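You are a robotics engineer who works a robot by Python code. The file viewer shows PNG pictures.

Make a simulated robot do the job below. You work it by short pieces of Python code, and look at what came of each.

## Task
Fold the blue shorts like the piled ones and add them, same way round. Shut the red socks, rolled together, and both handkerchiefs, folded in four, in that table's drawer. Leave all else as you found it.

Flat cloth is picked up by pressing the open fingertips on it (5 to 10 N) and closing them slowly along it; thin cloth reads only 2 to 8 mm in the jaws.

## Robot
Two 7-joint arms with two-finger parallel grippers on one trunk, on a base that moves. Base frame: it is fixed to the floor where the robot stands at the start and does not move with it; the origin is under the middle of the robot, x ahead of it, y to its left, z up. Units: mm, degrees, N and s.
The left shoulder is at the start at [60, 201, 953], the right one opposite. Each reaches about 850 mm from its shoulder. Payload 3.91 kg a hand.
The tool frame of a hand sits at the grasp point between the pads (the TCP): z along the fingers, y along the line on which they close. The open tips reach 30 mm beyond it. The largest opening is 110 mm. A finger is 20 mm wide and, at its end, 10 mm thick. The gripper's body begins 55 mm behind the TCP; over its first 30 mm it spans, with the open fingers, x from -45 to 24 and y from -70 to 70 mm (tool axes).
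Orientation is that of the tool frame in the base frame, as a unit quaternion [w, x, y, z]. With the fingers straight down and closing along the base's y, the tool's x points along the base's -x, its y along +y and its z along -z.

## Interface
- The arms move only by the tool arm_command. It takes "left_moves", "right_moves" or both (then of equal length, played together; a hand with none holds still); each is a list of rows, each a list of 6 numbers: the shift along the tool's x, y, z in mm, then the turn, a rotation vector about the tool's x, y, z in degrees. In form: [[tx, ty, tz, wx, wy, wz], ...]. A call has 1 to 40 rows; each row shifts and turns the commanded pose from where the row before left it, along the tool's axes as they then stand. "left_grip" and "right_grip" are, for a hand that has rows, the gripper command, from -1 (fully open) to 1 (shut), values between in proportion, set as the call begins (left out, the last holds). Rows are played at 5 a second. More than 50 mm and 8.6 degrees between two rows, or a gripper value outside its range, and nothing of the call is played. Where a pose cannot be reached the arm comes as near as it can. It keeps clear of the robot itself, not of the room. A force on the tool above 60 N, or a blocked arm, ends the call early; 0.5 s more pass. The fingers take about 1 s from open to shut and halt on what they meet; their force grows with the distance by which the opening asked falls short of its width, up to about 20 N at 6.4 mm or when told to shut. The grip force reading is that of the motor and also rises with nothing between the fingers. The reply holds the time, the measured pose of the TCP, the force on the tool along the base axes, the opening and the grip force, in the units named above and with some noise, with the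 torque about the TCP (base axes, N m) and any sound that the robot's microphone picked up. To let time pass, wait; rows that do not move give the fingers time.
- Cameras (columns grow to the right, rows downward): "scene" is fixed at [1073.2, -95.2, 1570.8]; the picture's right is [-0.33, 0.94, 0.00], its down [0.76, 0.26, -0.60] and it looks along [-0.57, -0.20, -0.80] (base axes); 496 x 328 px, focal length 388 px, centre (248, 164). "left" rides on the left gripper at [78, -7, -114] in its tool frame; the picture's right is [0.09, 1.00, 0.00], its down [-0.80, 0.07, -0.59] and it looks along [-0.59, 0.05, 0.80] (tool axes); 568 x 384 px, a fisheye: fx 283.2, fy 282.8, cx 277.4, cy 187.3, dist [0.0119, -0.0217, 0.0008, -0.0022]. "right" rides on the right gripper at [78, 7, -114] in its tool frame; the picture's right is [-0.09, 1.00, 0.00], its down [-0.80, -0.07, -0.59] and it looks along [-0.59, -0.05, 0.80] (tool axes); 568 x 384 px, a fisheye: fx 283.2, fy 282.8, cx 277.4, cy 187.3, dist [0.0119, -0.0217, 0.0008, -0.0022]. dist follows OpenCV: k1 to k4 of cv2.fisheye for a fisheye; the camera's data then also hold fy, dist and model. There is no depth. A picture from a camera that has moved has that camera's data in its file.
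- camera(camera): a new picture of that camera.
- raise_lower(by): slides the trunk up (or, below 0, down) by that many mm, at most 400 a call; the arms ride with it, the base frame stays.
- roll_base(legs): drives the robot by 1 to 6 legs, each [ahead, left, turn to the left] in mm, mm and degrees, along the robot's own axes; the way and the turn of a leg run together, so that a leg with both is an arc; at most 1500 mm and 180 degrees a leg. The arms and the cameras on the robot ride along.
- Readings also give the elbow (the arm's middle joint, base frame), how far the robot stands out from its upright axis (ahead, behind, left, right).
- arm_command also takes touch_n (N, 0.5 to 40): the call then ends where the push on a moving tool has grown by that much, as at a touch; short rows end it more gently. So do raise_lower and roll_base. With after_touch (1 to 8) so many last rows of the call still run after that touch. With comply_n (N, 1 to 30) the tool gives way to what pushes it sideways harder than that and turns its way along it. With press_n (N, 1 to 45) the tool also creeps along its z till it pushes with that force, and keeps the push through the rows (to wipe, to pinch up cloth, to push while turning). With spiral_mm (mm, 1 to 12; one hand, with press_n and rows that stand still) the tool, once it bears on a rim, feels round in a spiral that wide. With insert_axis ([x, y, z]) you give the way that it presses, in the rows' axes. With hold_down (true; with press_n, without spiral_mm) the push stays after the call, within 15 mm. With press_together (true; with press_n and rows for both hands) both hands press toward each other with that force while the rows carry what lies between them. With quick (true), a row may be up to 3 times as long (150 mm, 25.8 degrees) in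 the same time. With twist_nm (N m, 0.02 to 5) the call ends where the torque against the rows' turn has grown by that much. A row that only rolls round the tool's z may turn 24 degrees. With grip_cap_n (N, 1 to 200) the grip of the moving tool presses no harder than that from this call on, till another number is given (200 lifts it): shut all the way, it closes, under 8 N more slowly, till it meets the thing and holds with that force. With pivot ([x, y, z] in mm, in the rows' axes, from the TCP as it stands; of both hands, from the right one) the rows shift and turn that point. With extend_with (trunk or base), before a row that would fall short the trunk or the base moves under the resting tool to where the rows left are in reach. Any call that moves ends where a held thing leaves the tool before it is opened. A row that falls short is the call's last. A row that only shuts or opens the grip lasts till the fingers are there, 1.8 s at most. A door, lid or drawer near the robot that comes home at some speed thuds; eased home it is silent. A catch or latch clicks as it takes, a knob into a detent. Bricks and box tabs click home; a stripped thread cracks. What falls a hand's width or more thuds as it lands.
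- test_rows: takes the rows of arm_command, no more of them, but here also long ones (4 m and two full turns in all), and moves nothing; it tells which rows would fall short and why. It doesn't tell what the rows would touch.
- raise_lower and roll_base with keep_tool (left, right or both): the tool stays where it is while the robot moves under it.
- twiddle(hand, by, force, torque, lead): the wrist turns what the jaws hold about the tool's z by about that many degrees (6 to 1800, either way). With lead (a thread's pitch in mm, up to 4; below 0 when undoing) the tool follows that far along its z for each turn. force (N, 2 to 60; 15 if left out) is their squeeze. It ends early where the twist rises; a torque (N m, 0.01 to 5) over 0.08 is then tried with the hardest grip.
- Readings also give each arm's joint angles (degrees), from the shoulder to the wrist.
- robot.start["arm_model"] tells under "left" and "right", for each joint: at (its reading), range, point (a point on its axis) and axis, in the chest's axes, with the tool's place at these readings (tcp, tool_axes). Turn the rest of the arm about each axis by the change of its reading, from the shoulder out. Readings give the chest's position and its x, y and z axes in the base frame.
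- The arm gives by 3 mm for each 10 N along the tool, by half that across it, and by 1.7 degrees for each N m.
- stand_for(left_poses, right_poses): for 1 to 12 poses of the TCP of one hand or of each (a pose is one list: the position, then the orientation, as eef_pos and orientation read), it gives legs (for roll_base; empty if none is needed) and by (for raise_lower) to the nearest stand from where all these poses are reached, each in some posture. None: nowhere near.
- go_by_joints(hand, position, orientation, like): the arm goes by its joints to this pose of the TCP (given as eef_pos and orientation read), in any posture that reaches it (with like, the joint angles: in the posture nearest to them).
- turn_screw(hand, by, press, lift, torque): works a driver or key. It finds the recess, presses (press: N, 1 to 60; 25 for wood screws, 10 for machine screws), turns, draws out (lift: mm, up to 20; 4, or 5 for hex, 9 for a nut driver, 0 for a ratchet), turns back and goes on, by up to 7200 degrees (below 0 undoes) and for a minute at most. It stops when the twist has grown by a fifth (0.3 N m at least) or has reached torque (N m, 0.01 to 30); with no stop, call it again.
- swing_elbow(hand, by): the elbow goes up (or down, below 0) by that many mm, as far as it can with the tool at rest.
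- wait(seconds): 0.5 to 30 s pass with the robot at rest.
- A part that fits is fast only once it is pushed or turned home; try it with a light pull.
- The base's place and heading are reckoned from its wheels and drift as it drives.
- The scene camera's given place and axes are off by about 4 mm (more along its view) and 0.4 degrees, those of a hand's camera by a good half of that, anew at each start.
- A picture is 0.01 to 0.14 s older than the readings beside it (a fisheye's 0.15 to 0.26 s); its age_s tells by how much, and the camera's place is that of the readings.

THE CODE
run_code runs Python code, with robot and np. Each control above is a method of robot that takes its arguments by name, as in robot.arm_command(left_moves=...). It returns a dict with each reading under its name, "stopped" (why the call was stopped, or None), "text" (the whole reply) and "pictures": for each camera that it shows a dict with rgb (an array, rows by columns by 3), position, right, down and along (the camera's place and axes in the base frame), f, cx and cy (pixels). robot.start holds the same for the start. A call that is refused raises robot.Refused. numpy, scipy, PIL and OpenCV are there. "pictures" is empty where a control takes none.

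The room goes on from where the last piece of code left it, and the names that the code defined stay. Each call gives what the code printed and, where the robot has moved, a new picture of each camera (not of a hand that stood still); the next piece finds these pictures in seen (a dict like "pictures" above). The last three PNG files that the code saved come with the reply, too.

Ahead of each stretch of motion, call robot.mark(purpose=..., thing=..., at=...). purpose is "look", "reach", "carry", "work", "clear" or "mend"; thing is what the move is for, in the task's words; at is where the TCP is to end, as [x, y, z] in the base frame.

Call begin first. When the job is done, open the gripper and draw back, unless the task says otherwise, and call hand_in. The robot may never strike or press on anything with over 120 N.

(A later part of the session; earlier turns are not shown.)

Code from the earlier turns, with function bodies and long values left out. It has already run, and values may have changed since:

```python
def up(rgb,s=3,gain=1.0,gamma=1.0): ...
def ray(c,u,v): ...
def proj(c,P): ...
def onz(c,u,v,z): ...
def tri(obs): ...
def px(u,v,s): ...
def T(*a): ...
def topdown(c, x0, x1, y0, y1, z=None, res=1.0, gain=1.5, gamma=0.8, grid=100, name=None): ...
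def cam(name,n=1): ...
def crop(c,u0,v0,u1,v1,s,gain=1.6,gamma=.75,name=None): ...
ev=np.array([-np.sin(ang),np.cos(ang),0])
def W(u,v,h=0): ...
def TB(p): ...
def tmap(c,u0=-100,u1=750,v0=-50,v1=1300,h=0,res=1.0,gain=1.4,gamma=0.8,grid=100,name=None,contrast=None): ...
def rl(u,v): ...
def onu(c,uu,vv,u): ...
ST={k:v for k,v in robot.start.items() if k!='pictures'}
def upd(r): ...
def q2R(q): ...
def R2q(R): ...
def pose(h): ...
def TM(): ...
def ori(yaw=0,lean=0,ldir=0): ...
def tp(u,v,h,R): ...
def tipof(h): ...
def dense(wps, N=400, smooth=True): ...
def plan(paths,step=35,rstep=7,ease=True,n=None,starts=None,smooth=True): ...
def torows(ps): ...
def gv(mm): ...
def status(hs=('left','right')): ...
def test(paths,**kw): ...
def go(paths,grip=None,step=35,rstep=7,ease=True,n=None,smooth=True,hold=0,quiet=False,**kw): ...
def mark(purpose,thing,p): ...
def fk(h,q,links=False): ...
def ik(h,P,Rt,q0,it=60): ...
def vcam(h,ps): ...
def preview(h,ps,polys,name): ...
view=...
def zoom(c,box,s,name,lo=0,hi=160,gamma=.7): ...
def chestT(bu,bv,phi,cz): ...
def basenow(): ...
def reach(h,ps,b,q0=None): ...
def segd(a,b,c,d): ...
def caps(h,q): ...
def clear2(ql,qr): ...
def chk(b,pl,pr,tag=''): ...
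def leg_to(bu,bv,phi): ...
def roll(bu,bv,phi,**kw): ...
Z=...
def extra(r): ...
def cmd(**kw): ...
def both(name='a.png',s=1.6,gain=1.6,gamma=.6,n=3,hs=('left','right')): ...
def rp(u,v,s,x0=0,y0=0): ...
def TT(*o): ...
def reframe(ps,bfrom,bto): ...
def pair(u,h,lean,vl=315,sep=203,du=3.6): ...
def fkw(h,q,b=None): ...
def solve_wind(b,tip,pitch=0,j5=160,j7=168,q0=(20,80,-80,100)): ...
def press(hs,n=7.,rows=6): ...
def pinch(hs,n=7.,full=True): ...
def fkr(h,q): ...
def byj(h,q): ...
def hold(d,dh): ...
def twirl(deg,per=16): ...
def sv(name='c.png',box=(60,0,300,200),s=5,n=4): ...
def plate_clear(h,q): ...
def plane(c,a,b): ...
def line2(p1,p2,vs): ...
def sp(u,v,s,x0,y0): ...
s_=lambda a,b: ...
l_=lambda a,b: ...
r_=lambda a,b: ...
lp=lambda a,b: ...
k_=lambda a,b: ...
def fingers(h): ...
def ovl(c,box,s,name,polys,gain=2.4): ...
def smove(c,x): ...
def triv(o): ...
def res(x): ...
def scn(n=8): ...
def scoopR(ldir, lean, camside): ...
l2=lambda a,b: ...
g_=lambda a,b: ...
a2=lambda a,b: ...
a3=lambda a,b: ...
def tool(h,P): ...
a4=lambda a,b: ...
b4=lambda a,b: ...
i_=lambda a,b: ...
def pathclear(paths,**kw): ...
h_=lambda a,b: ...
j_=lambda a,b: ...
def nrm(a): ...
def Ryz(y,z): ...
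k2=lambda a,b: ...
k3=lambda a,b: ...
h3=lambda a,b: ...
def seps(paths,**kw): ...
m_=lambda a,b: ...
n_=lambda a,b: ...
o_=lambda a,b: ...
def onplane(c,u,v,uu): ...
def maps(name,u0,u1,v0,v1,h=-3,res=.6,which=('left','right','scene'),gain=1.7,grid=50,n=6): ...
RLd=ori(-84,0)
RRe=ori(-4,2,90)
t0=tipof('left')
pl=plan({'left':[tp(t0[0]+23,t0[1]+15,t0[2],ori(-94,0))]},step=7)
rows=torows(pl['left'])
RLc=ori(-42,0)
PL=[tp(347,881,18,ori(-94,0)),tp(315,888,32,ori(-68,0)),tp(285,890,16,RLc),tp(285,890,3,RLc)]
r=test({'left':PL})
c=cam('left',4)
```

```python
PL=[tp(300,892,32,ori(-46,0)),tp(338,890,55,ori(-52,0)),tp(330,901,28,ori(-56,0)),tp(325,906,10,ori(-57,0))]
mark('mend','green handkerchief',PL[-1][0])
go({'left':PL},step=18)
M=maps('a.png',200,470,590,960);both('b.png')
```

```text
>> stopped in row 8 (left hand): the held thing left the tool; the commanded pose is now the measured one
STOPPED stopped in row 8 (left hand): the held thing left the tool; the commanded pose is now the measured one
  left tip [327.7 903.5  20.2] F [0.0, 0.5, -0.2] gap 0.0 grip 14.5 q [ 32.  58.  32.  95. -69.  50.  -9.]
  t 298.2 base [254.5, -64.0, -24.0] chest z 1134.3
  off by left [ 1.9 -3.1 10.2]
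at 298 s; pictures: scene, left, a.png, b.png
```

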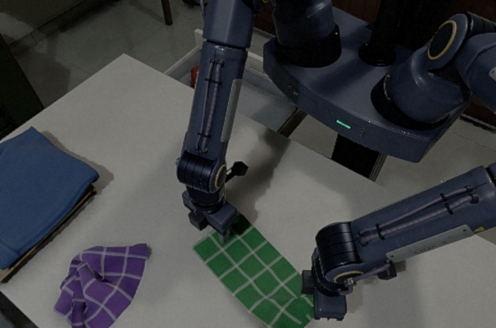

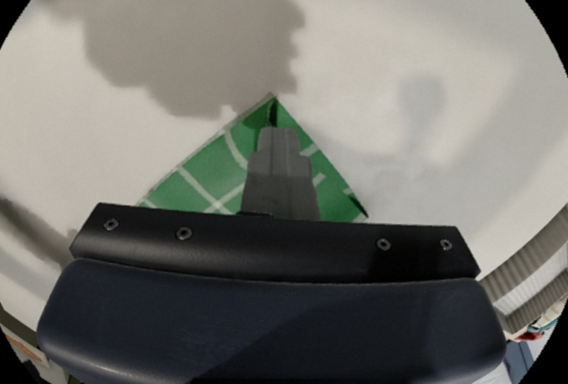

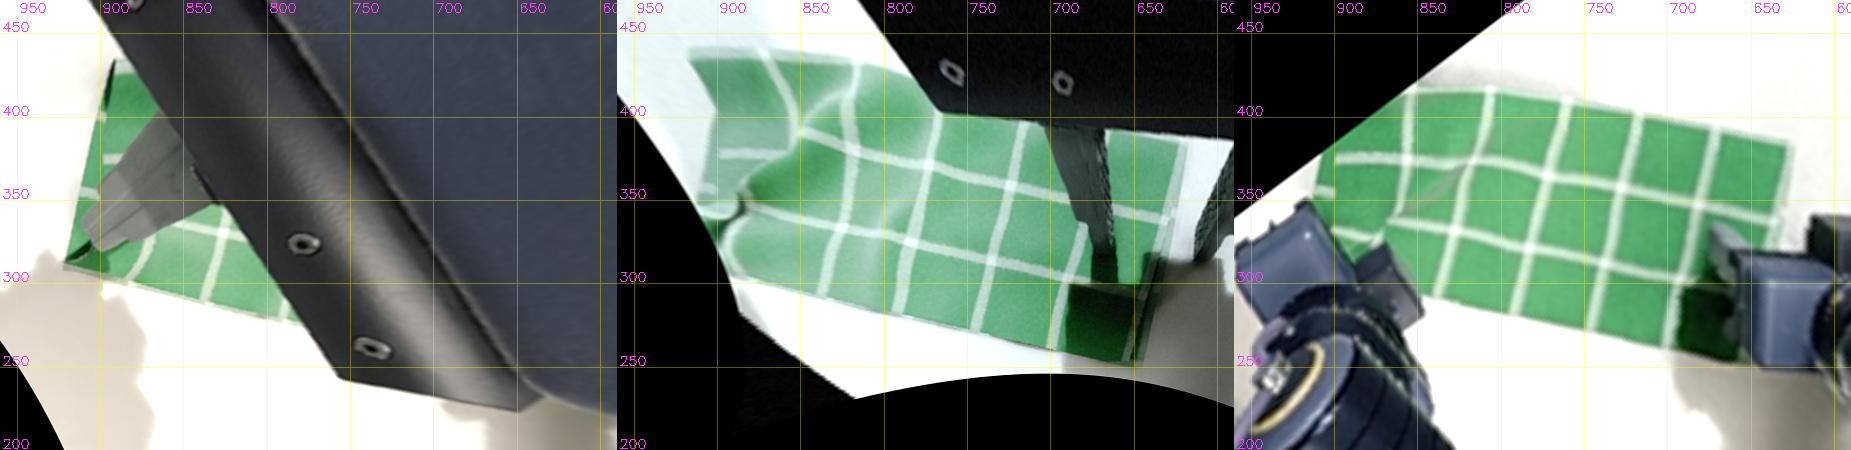

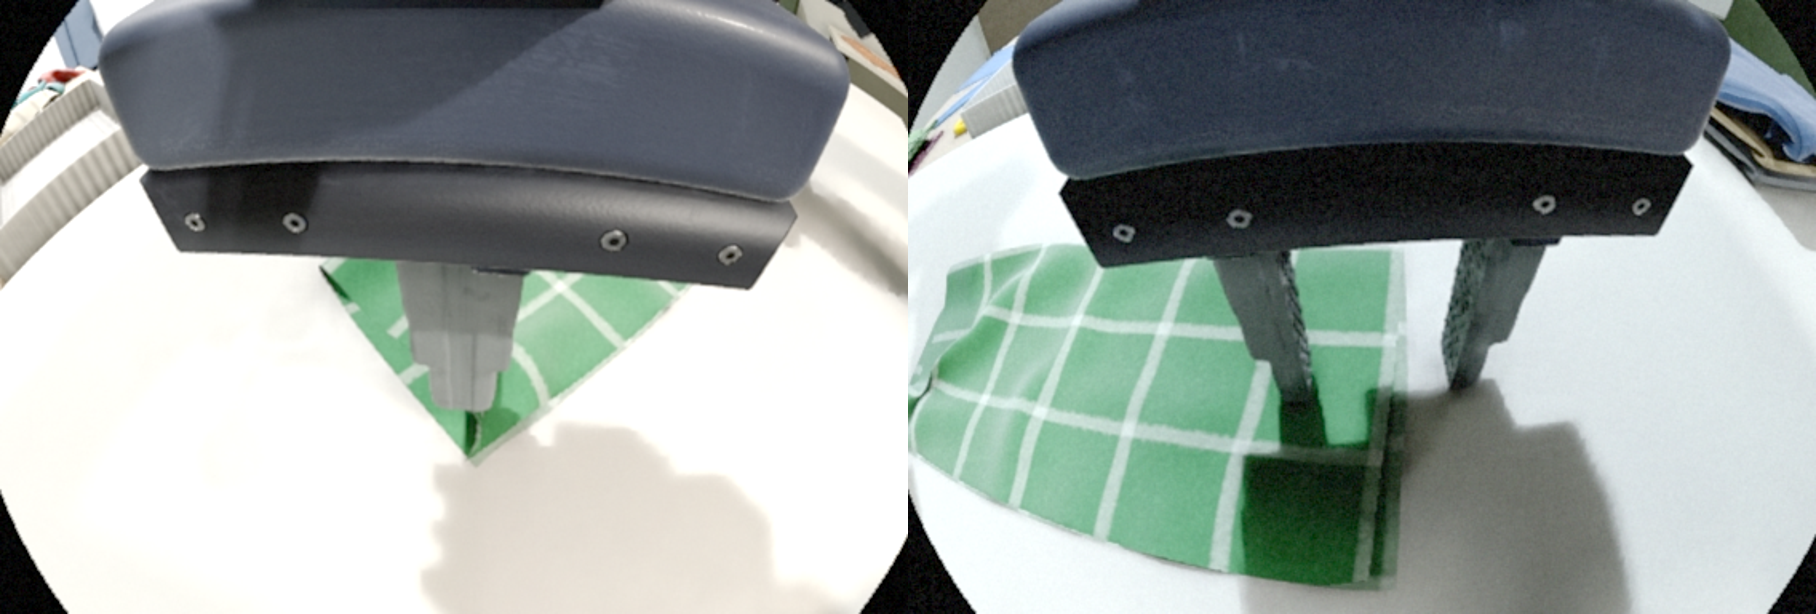

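```python
PL=[tp(326,915,70,ori(-62,4,-60)),tp(290,1020,175,ori(-85,22,-85))]
mark('clear','green handkerchief',PL[-1][0])
go({'left':PL},grip={'left':64},step=40)
def apinch(h,sgn,n=7.,rate=21.):
    g=ST[h+'_finger_gap'];d=(g-3)/2;N=max(2,int(round((g-3)/rate*5)))
    cmd(**{h+'_moves':[[0,sgn*d/N,0,0,0,0]]*N+[Z]*2,h+'_grip':1},press_n=n,grip_cap_n=7.8);status([h])
    cmd(**{h+'_moves':[Z],h+'_grip':1},grip_cap_n=200);status([h])
status(['right'])
mark('reach','green handkerchief',pose('right')[0]+ev*21)
apinch('right',+1)
M=maps('a.png',200,470,590,960);both('b.png')
```

```text
left tip [ 289.8 1020.1  174.8] F [-0.3, 0.1, -0.9] gap 64.0 grip 0.0 q [ 73.  42.  64.  96. -39.  63. -78.]
  t 300.1 base [254.4, -64.0, -24.0] chest z 1135.1
  right tip [323.1 641.4  -2.7] F [0.2, -0.6, -0.3] gap 46.3 grip 0.1 q [-28.  74. -19.  77.   2.  37.  16.]
  t 300.1 base [254.4, -64.0, -24.0] chest z 1135.1
  right tip [325.3 663.8  -2.8] F [-1.4, -0.9, 9.8] gap 4.9 grip 14.0 q [-30.  76. -18.  75.   2.  38.  18.]
  t 302.7 base [254.5, -64.0, -24.0] chest z 1135.2
  right tip [325.3 663.8  -2.8] F [-0.7, -1.3, 9.0] gap 4.9 grip 14.0 q [-30.  76. -18.  75.   2.  38.  19.]
  t 303.0 base [254.5, -64.0, -24.0] chest z 1135.2
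at 303 s; pictures: scene, right, left, a.png, b.png
```

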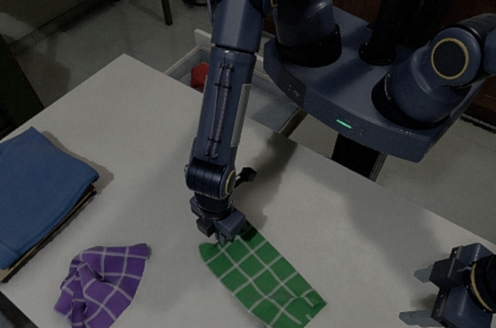

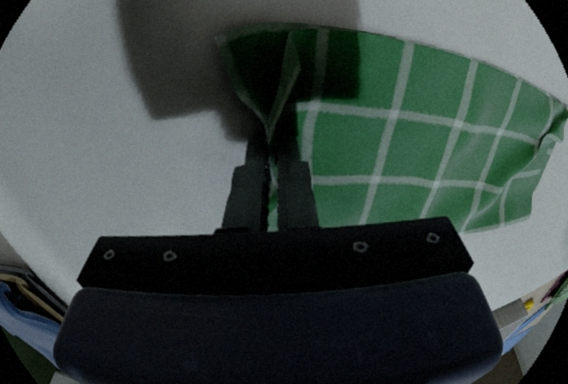

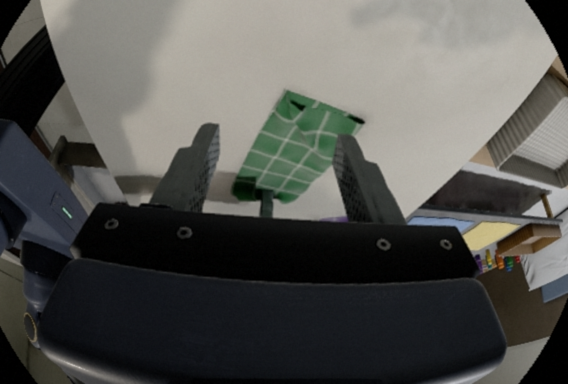

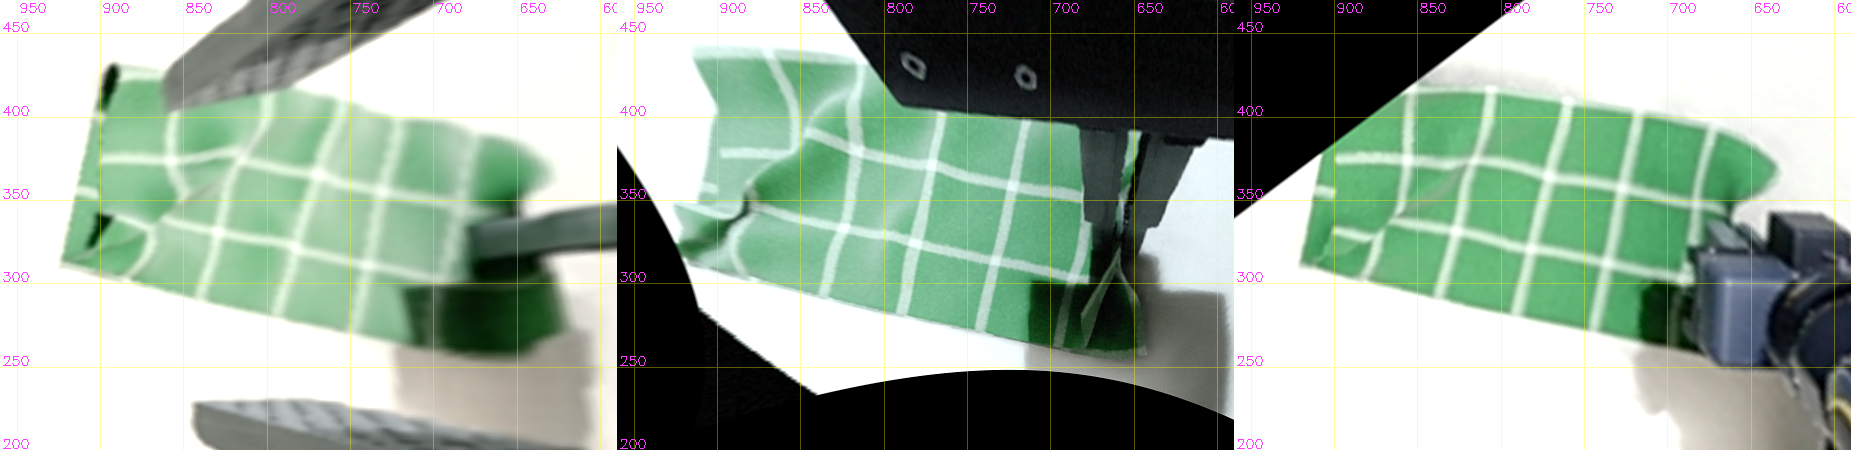

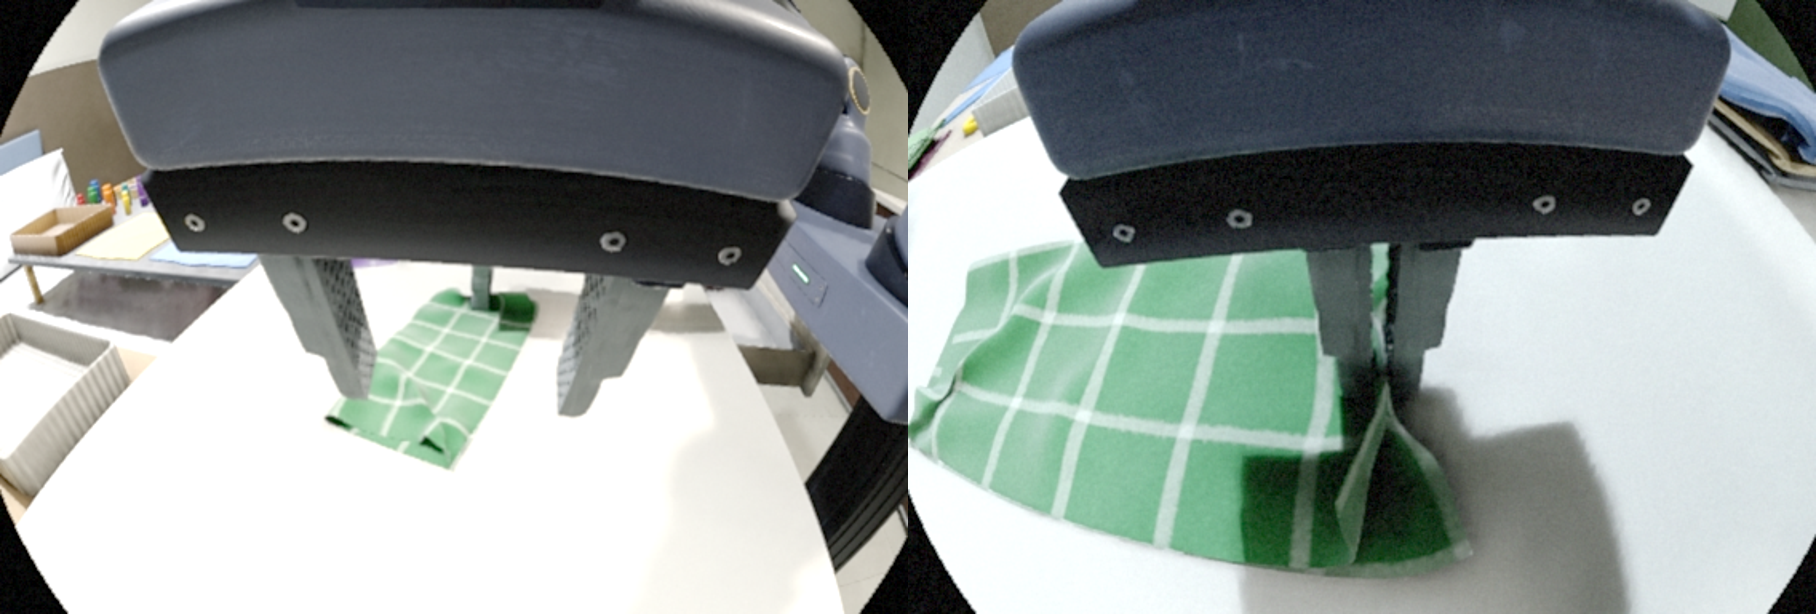

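```python
A_=np.array([.21,.978]);T0=np.array([325.3,663.8])-135*A_
def sp_(s,h,R,T0=T0,A_=A_,n=0): 
    q=T0+A_*s+n*np.array([A_[1],-A_[0]]);return tp(q[0],q[1],h,R)
P1=[sp_(125,12,ori(-6,2,78)),sp_(0,14,ori(-10,8,78))]
P2=[sp_(40,62,ori(-12,0)),sp_(112,95,ori(-14,8,-102))]
P3=[sp_(180,75,ori(-16,24,-102)),sp_(224,44,ori(-17,36,-102)),sp_(229,16,ori(-17,42,-102))]
r=test({'right':P1+P2+P3});pathclear({'right':P1+P2+P3})
if 'every row' in r['text']:
    mark('work','green handkerchief',P3[-1][0])
    go({'right':P1},step=25,quiet=True)
    go({'right':P2},step=22)
    M=maps('a.png',180,470,480,860);both('b.png');sv('c.png',(130,140,310,310),6)
```

```text
right hand would fall short: row 14, 15 (row 14: joint 4 at its end (1 is at the shoulder); short by 23.0 mm and 5.0 degrees; no clear posture reaches the last pose from here; it does with the base 71.0 mm ahead and 71.0 to the left; it does with the tool turned by [25.0, -16.0, 2.0] degrees about the base axes; with extend_with the robot looks for a place from which the rows are in reach)
clear min 80 end 80 {'left': array([ 73.,  42.,  64.,  96., -39.,  63., -78.]), 'right': array([-41., 112., -15.,   9., -28., 102.,  54.])}
at 303 s; pictures: scene
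```

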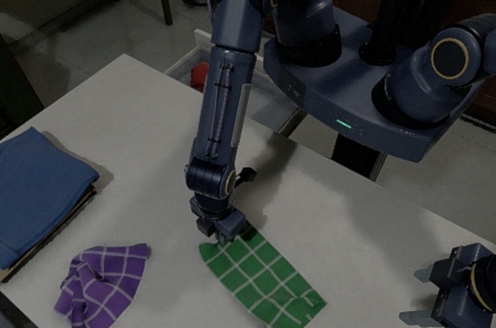

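```python
D_=220;T0=np.array([325.3,663.8])-D_*A_
sp2=lambda s,h,R,n=0: sp_(s,h,R,T0,A_,n)
P1=[sp2(D_-10,12,ori(-6,2,78)),sp2(0,14,ori(-10,8,78))]
P2=[sp2(40,62,ori(-12,0)),sp2(112,95,ori(-14,8,-102))]
P3=[sp2(180,75,ori(-16,24,-102)),sp2(224,44,ori(-17,36,-102)),sp2(229,16,ori(-17,42,-102))]
r=test({'right':P1+P2+P3});pathclear({'right':P1+P2+P3})
if 'every row' in r['text']:
    mark('work','green handkerchief',P3[-1][0])
    go({'right':P1},step=30,quiet=True)
    go({'right':P2},step=22)
    M=maps('a.png',170,450,400,780);both('b.png');sv('c.png',(110,120,290,290),6)
```

```text
every row is in reach
clear min 141 end 141 {'left': array([ 73.,  42.,  64.,  96., -39.,  63., -78.]), 'right': array([-38., 102., -16.,  31., -29.,  91.,  56.])}
  right tip [302.5 559.   96.2] F [-0.3, -0.4, 0.2] gap 4.4 grip 12.6 q [-34.  60. -28.  87.  -3.  46.  26.]
  t 307.5 base [254.4, -64.0, -24.0] chest z 1135.1
at 308 s; pictures: scene, right, a.png, b.png, c.png
```

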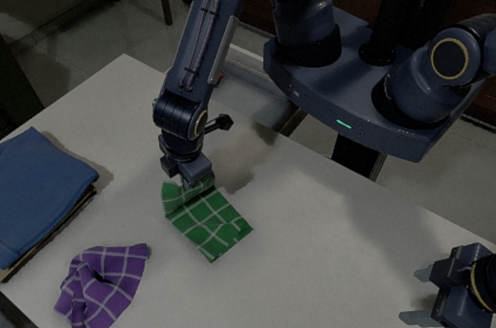

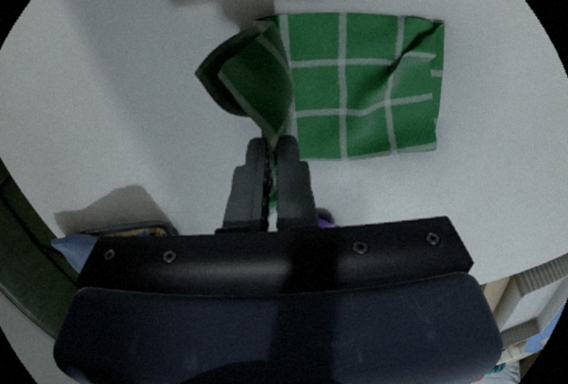

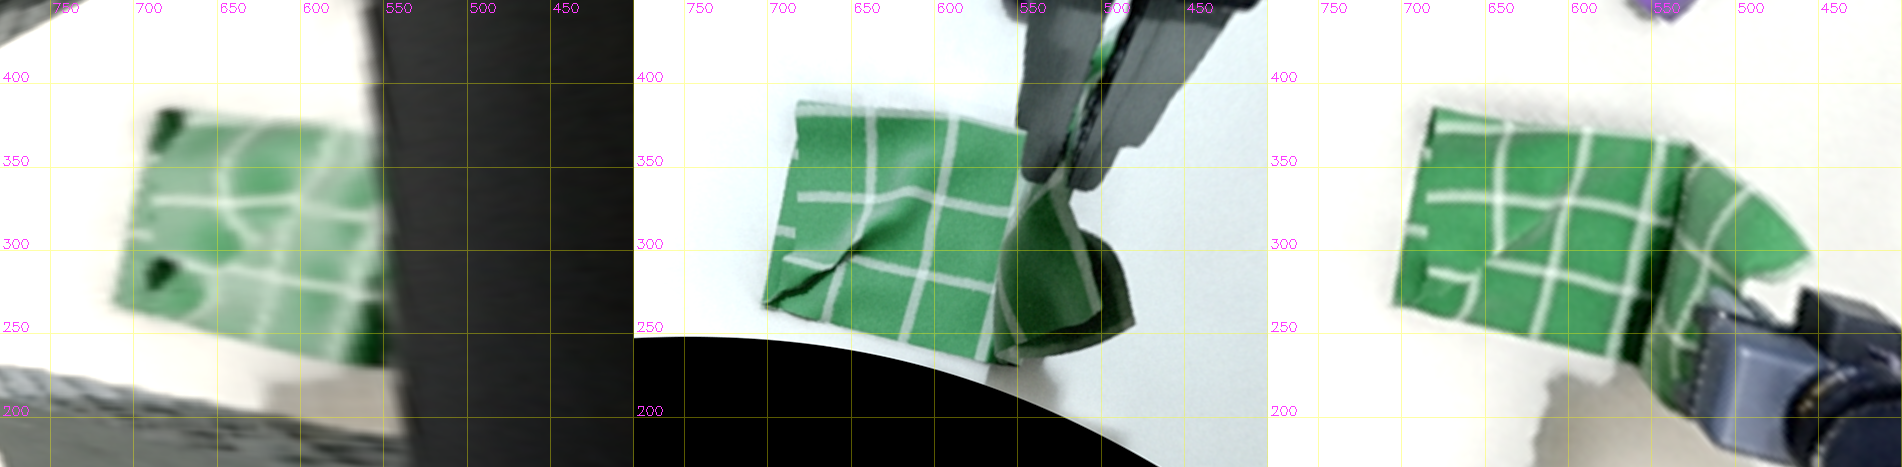

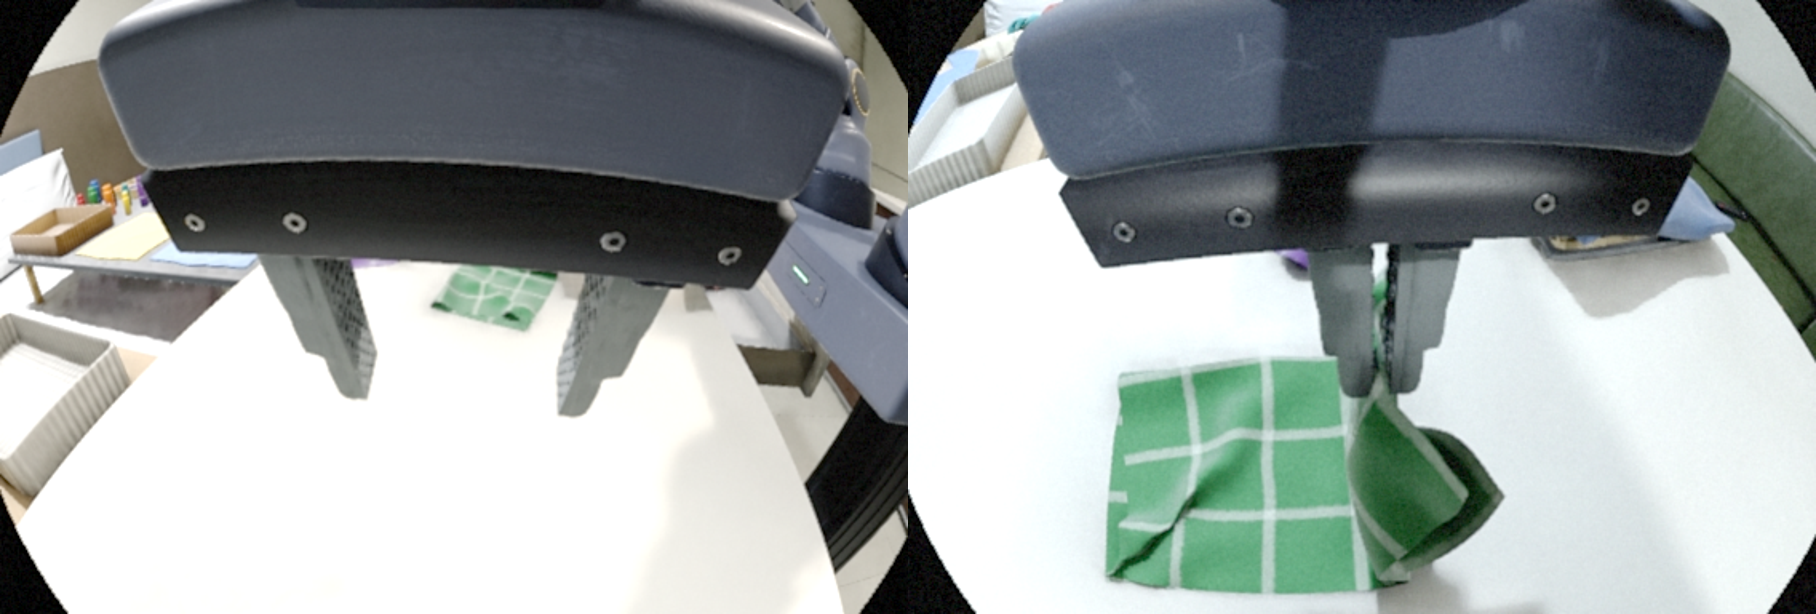

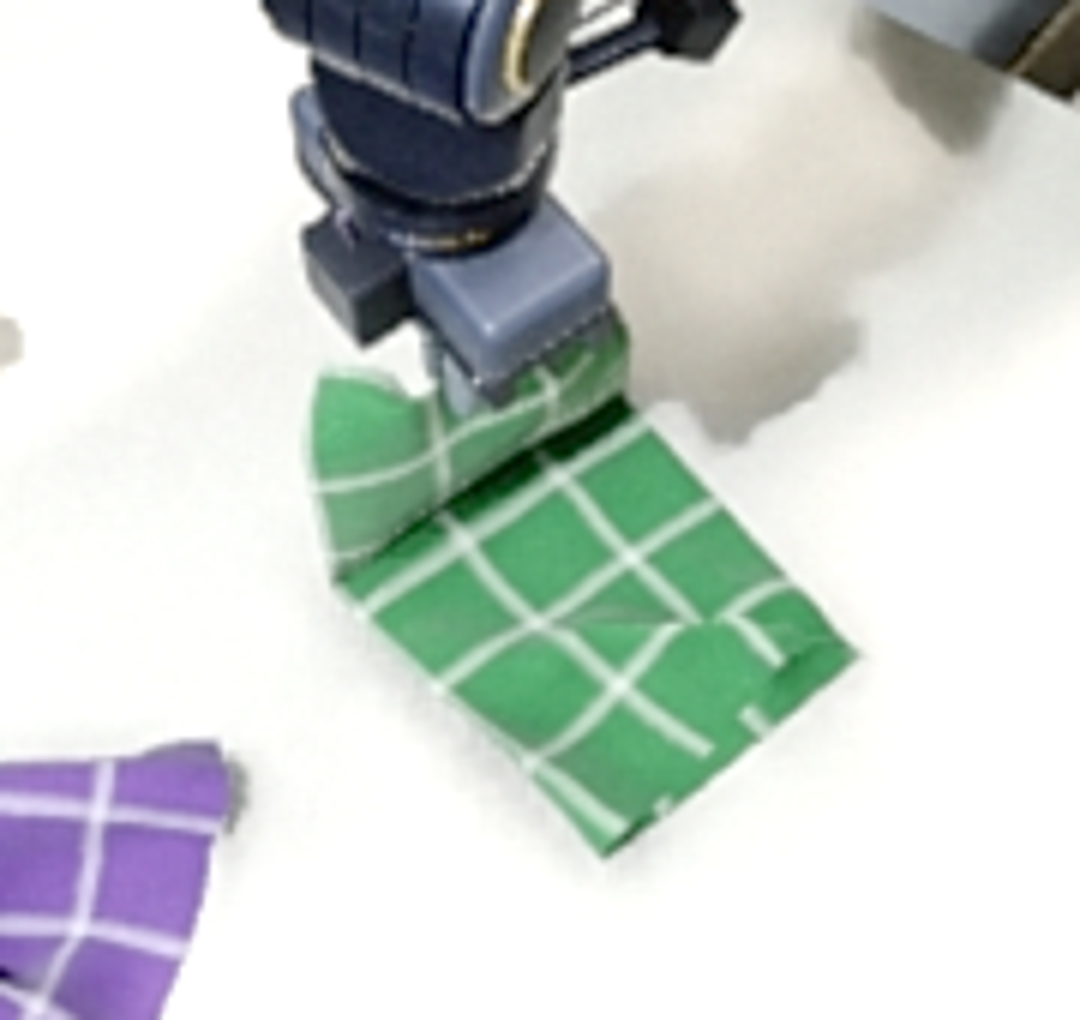

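```python
P3=[sp2(180,78,ori(-16,28,-102),1),sp2(222,42,ori(-17,44,-102),2)]
r=test({'right':P3+[sp2(228,18,ori(-17,48,-102),2)]})
if 'every row' in r['text']:
    go({'right':P3},step=22)
    M=maps('a.png',170,450,400,780);both('b.png');sv('c.png',(150,140,310,290),6)
```

```text
every row is in reach
  right tip [328.3 665.   40.7] F [-1.5, 0.7, 0.5] gap 4.2 grip 12.4 q [-44. 101. -37.  35.  -9.  90.  50.]
  t 309.8 base [254.4, -64.0, -24.0] chest z 1135.2
at 310 s; pictures: scene, right, a.png, b.png, c.png
```

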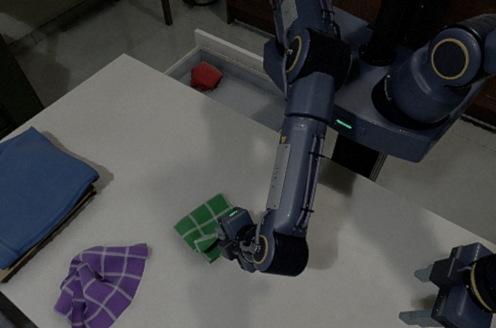

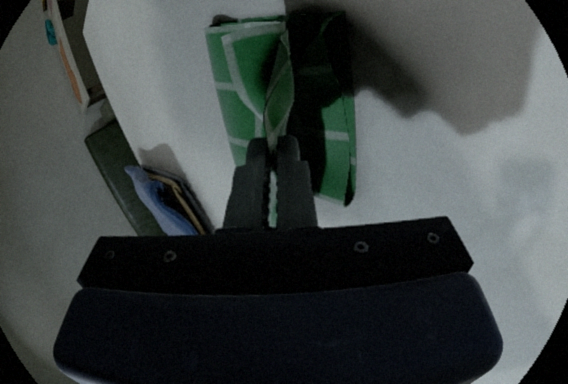

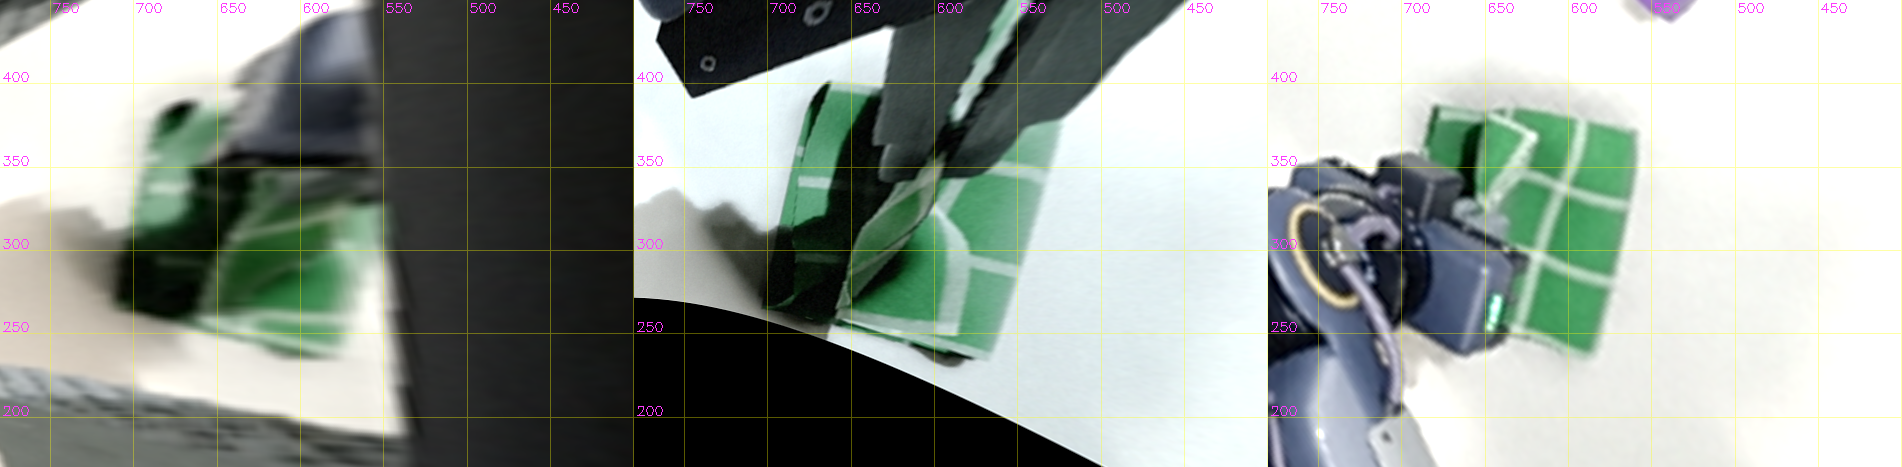

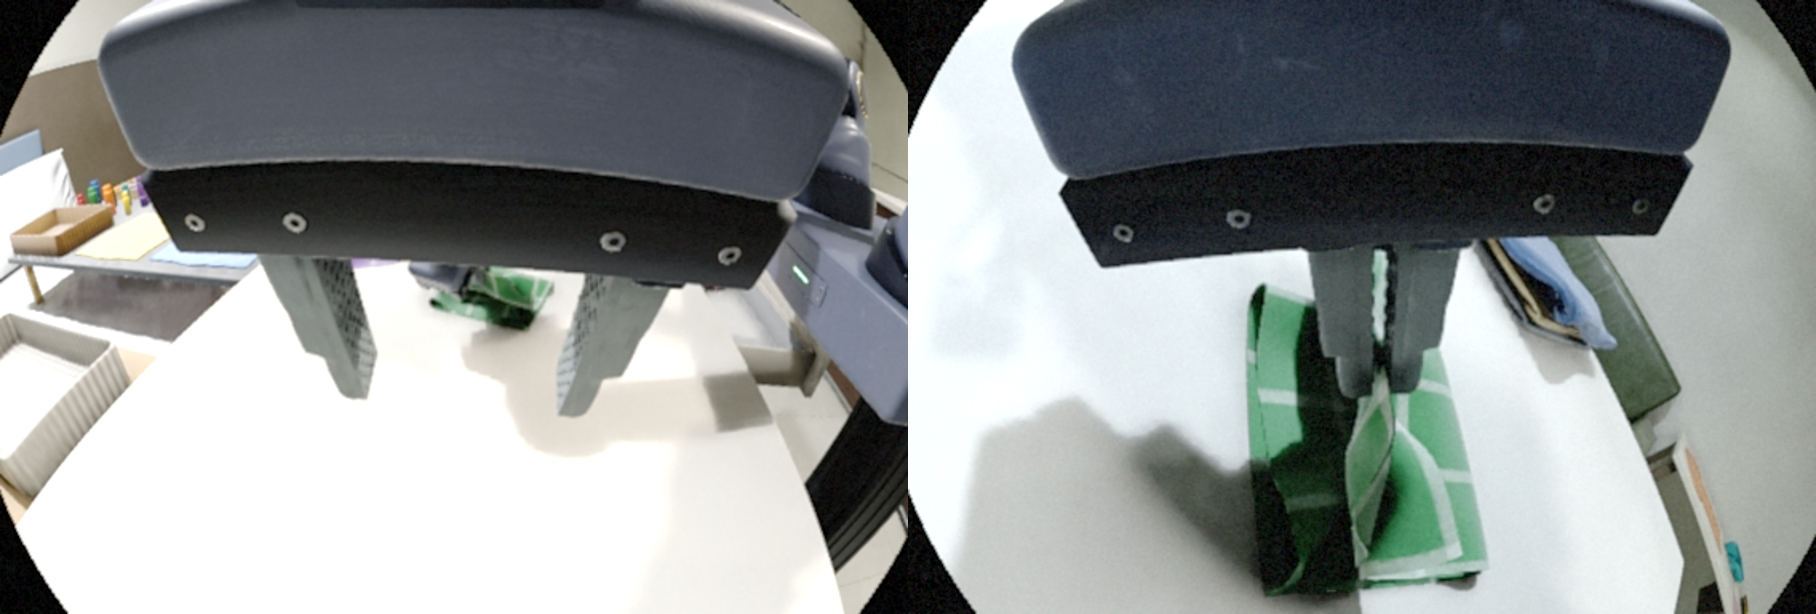

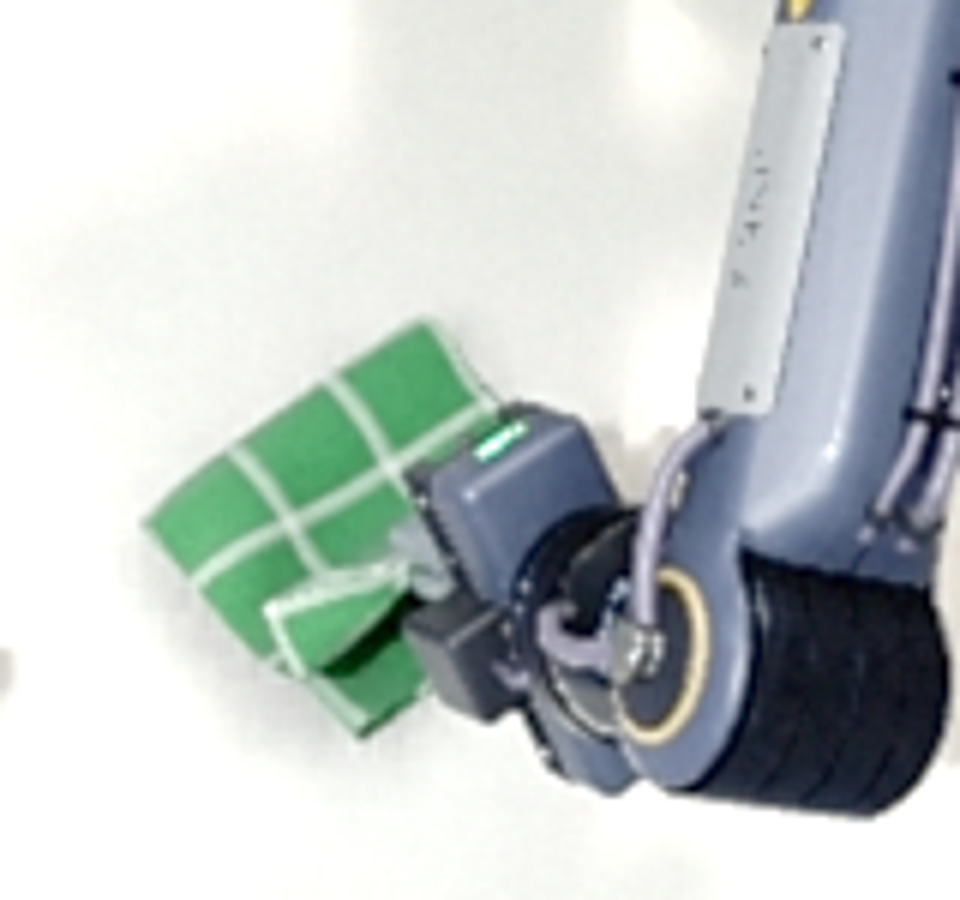

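```python
Rf=ori(-17,50,-102)
P=[sp2(226,15,Rf,2)];P2=[sp2(246,22,Rf,2),sp2(258,62,ori(-20,38,-102),0),sp2(205,85,ori(-60,12,-102),0),sp2(160,70,ori(-103,0),0)]
r=test({'right':P+P2})
if 'every row' in r['text']:
    go({'right':P},n=3)
    mark('clear','green handkerchief',P2[1][0])
    cmd(right_moves=[Z]*2,right_grip=gv(17))
    go({'right':P2[:2]},step=18)
    M=maps('a.png',170,450,480,780);both('b.png');sv('c.png',(150,140,310,290),6)
```

```text
right hand would fall short: row 2 (row 2: joint 2, 4 at its end (1 is at the shoulder); short by 4.0 mm and 1.0 degrees; another posture of the arm reaches the last pose; with extend_with the robot looks for a place from which the rows are in reach)
at 310 s; pictures: scene
```

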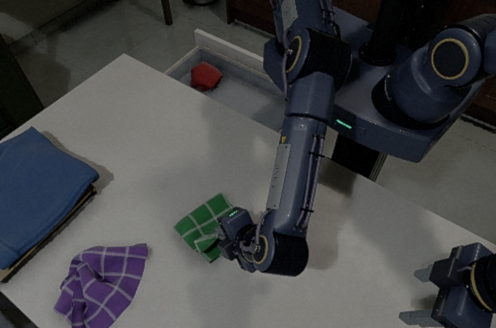

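```python
Rf=ori(-17,45,-102)
P=[sp2(226,15,Rf,2)];P2=[sp2(242,26,ori(-17,42,-102),2),sp2(246,66,ori(-17,32,-102),0)]
r=test({'right':P+P2},step=15)
if 'every row' in r['text']:
    go({'right':P},n=3)
    mark('clear','green handkerchief',P2[1][0])
    cmd(right_moves=[Z]*2,right_grip=gv(17))
    RLs=ori(-103,0)
    PR=P2+[tp(290,560,95,ori(-14,10,-102)),tp(262,450,70,ori(-13,12,78))]
    PL=[tp(290,1015,175,ori(-85,22,-85)),tp(295,985,170,ori(-88,20,-88)),tp(315,830,130,ori(-97,10,-97)),tp(322,690,75,RLs)]
    r=test({'left':PL,'right':PR});m=pathclear({'left':PL,'right':PR})
    if 'every row' in r['text'] and m>15:
        go({'left':PL,'right':PR},step=32)
    M=maps('a.png',170,450,480,780);both('b.png');sv('c.png',(150,140,310,290),6)
```

```text
every row is in reach
  right tip [328.4 669.6  15.1] F [-2.0, 0.4, 0.7] gap 4.2 grip 12.3 q [-42. 106. -37.  29.  -9.  92.  50.]
  t 311.0 base [254.5, -64.0, -24.0] chest z 1135.1
every row is in reach
clear min 121 end 142 {'left': array([  5.,  66.,  34.,  84., -62.,  61., -38.]), 'right': array([  9.,  47.,   1.,  98., -16.,  35.,  10.])}
  left tip [322.2 689.6  75.2] F [0.3, 0.3, -0.4] gap 64.0 grip 0.0 q [  7.  67.  39.  86. -66.  63. -35.]
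  right tip [261.6 450.2  70.1] F [0.6, -0.8, -0.3] gap 17.2 grip 0.0 q [ -1.  47. -14.  99.   4.  33.  -6.]
  t 316.0 base [254.4, -64.0, -24.0] chest z 1134.7
at 316 s; pictures: scene, right, left, a.png, b.png, c.png
```

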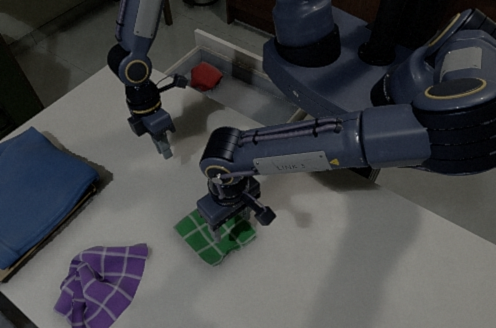

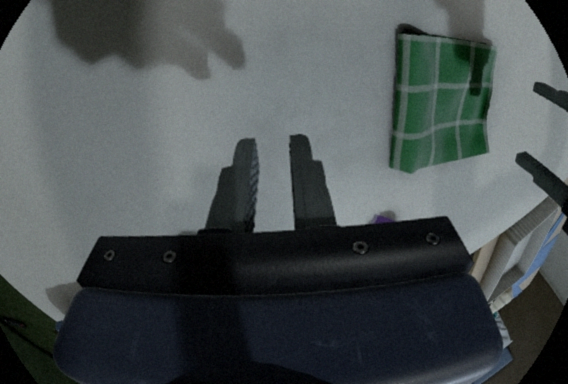

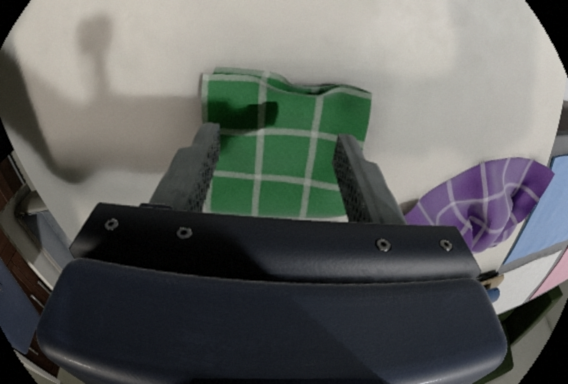

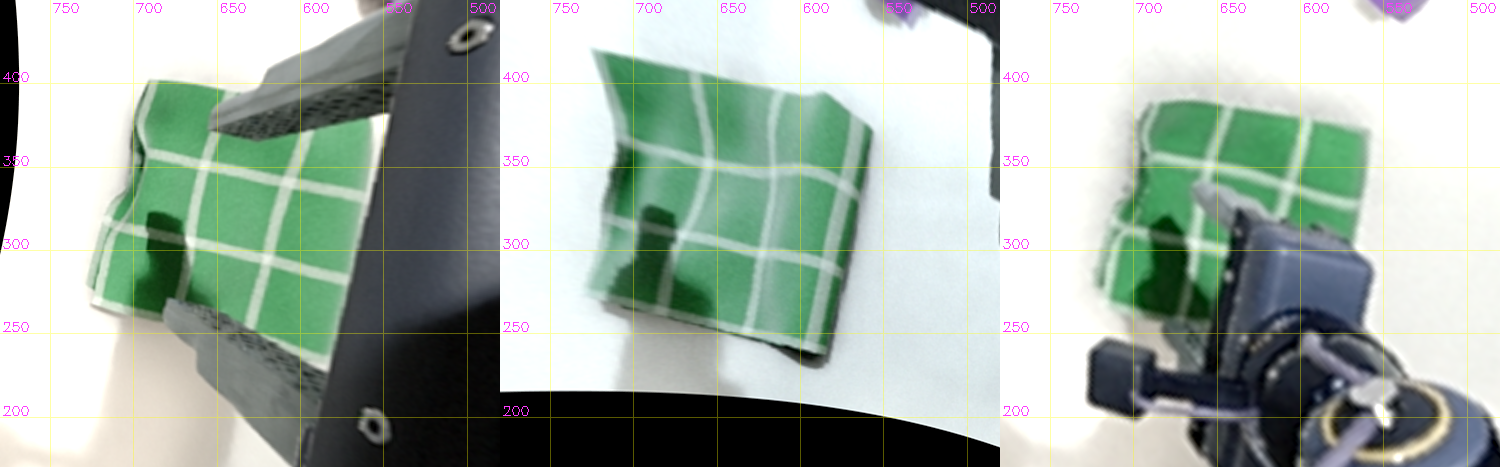

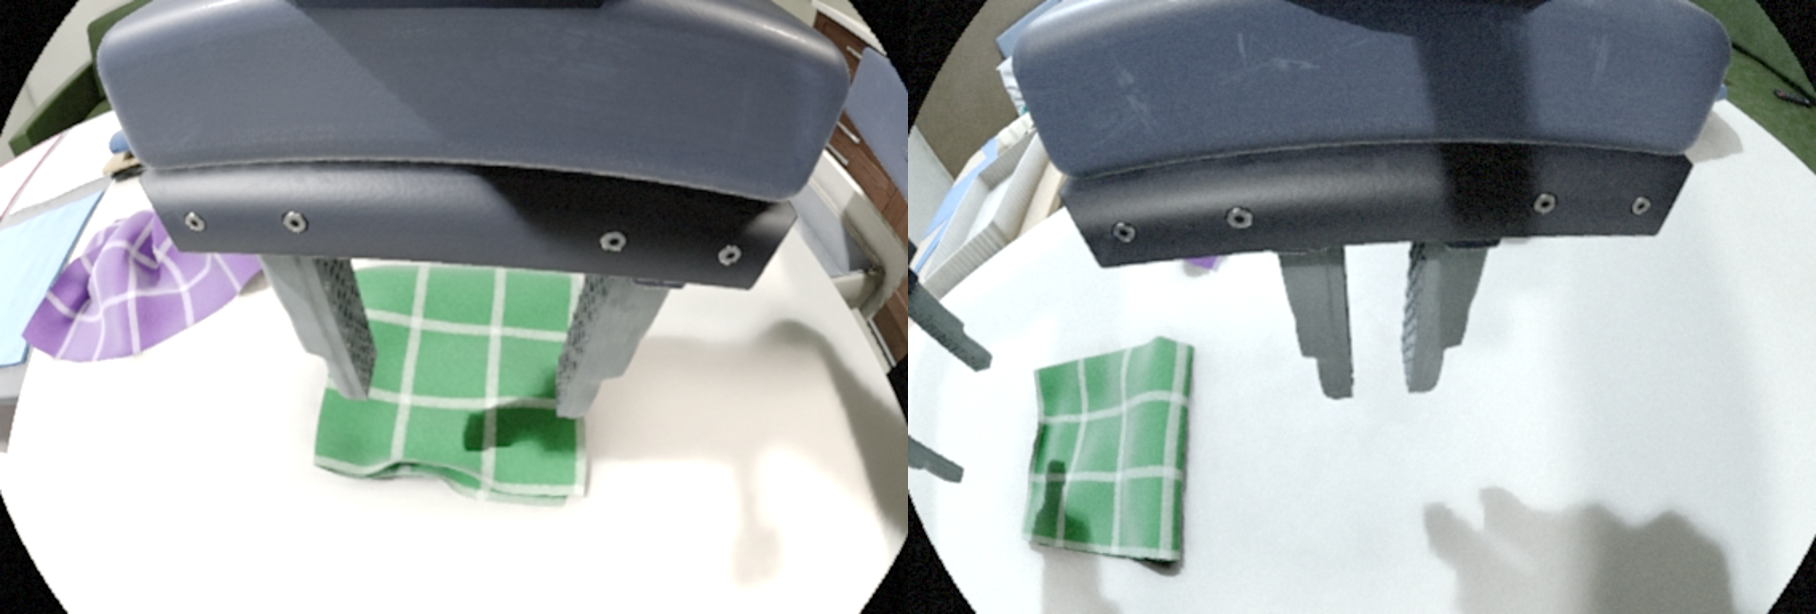

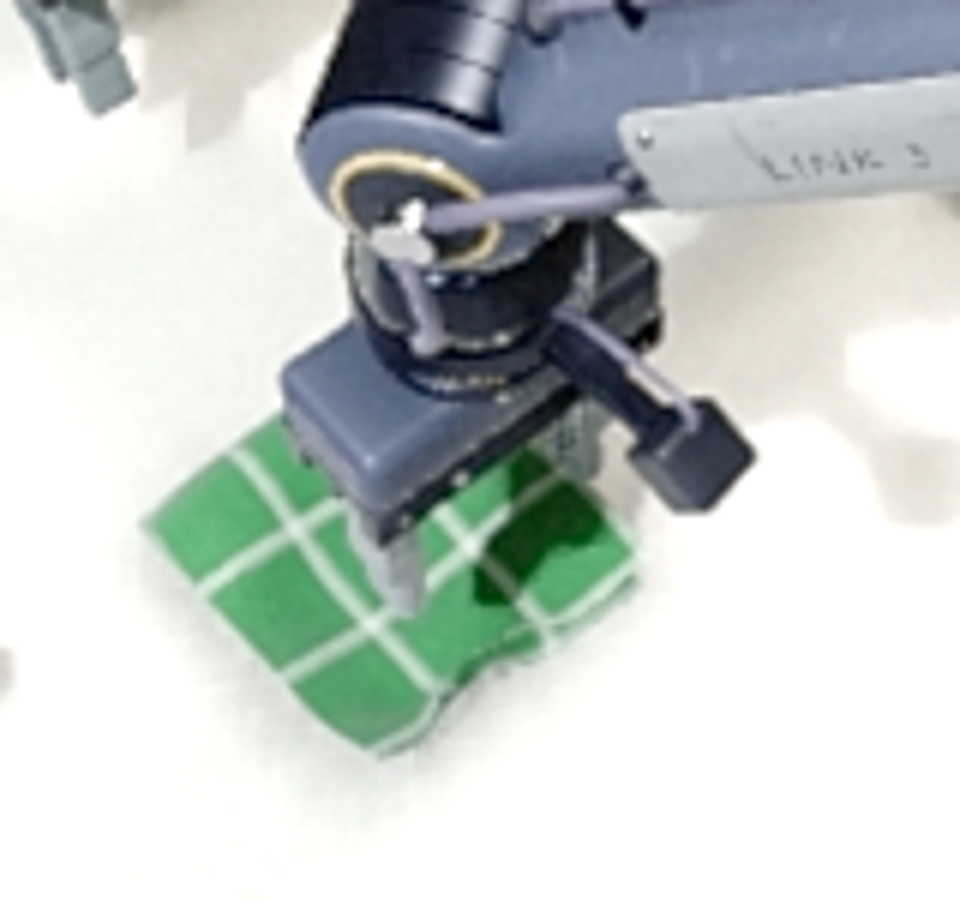

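```python
Rp=ori(-11.5,3,78.5);Ap=np.array([.2,.98])
c0=np.array([304,573])+Ap*12
PR=[tp(285,535,55,ori(-12,7,78)),tp(*c0,18,Rp)]
PL=[tp(325,760,120,ori(-100,6,-100)),tp(330,860,150,ori(-95,14,-95))]
r=test({'left':PL,'right':PR});m=pathclear({'left':PL,'right':PR})
if 'every row' in r['text'] and m>15:
    mark('reach','green handkerchief',tp(*c0,0,Rp)[0])
    go({'left':PL,'right':PR},grip={'right':44},step=32)
    M=maps('a.png',170,450,480,780);both('b.png')
```

```text
every row is in reach
clear min 129 end 185 {'left': array([ 38.,  48.,  47.,  94., -47.,  59., -60.]), 'right': array([-24.,  67., -20.,  86.,   3.,  33.,  16.])}
  left tip [330.1 860.5 150.1] F [-0.2, 0.2, -0.4] gap 64.0 grip 0.0 q [ 41.  49.  52.  95. -51.  61. -58.]
  right tip [306.1 585.8  18.3] F [0.3, -0.8, -0.1] gap 44.2 grip 0.0 q [-24.  66. -20.  87.   3.  32.  16.]
  t 318.7 base [254.5, -64.0, -24.0] chest z 1135.2
at 319 s; pictures: scene, right, left, a.png, b.png
```

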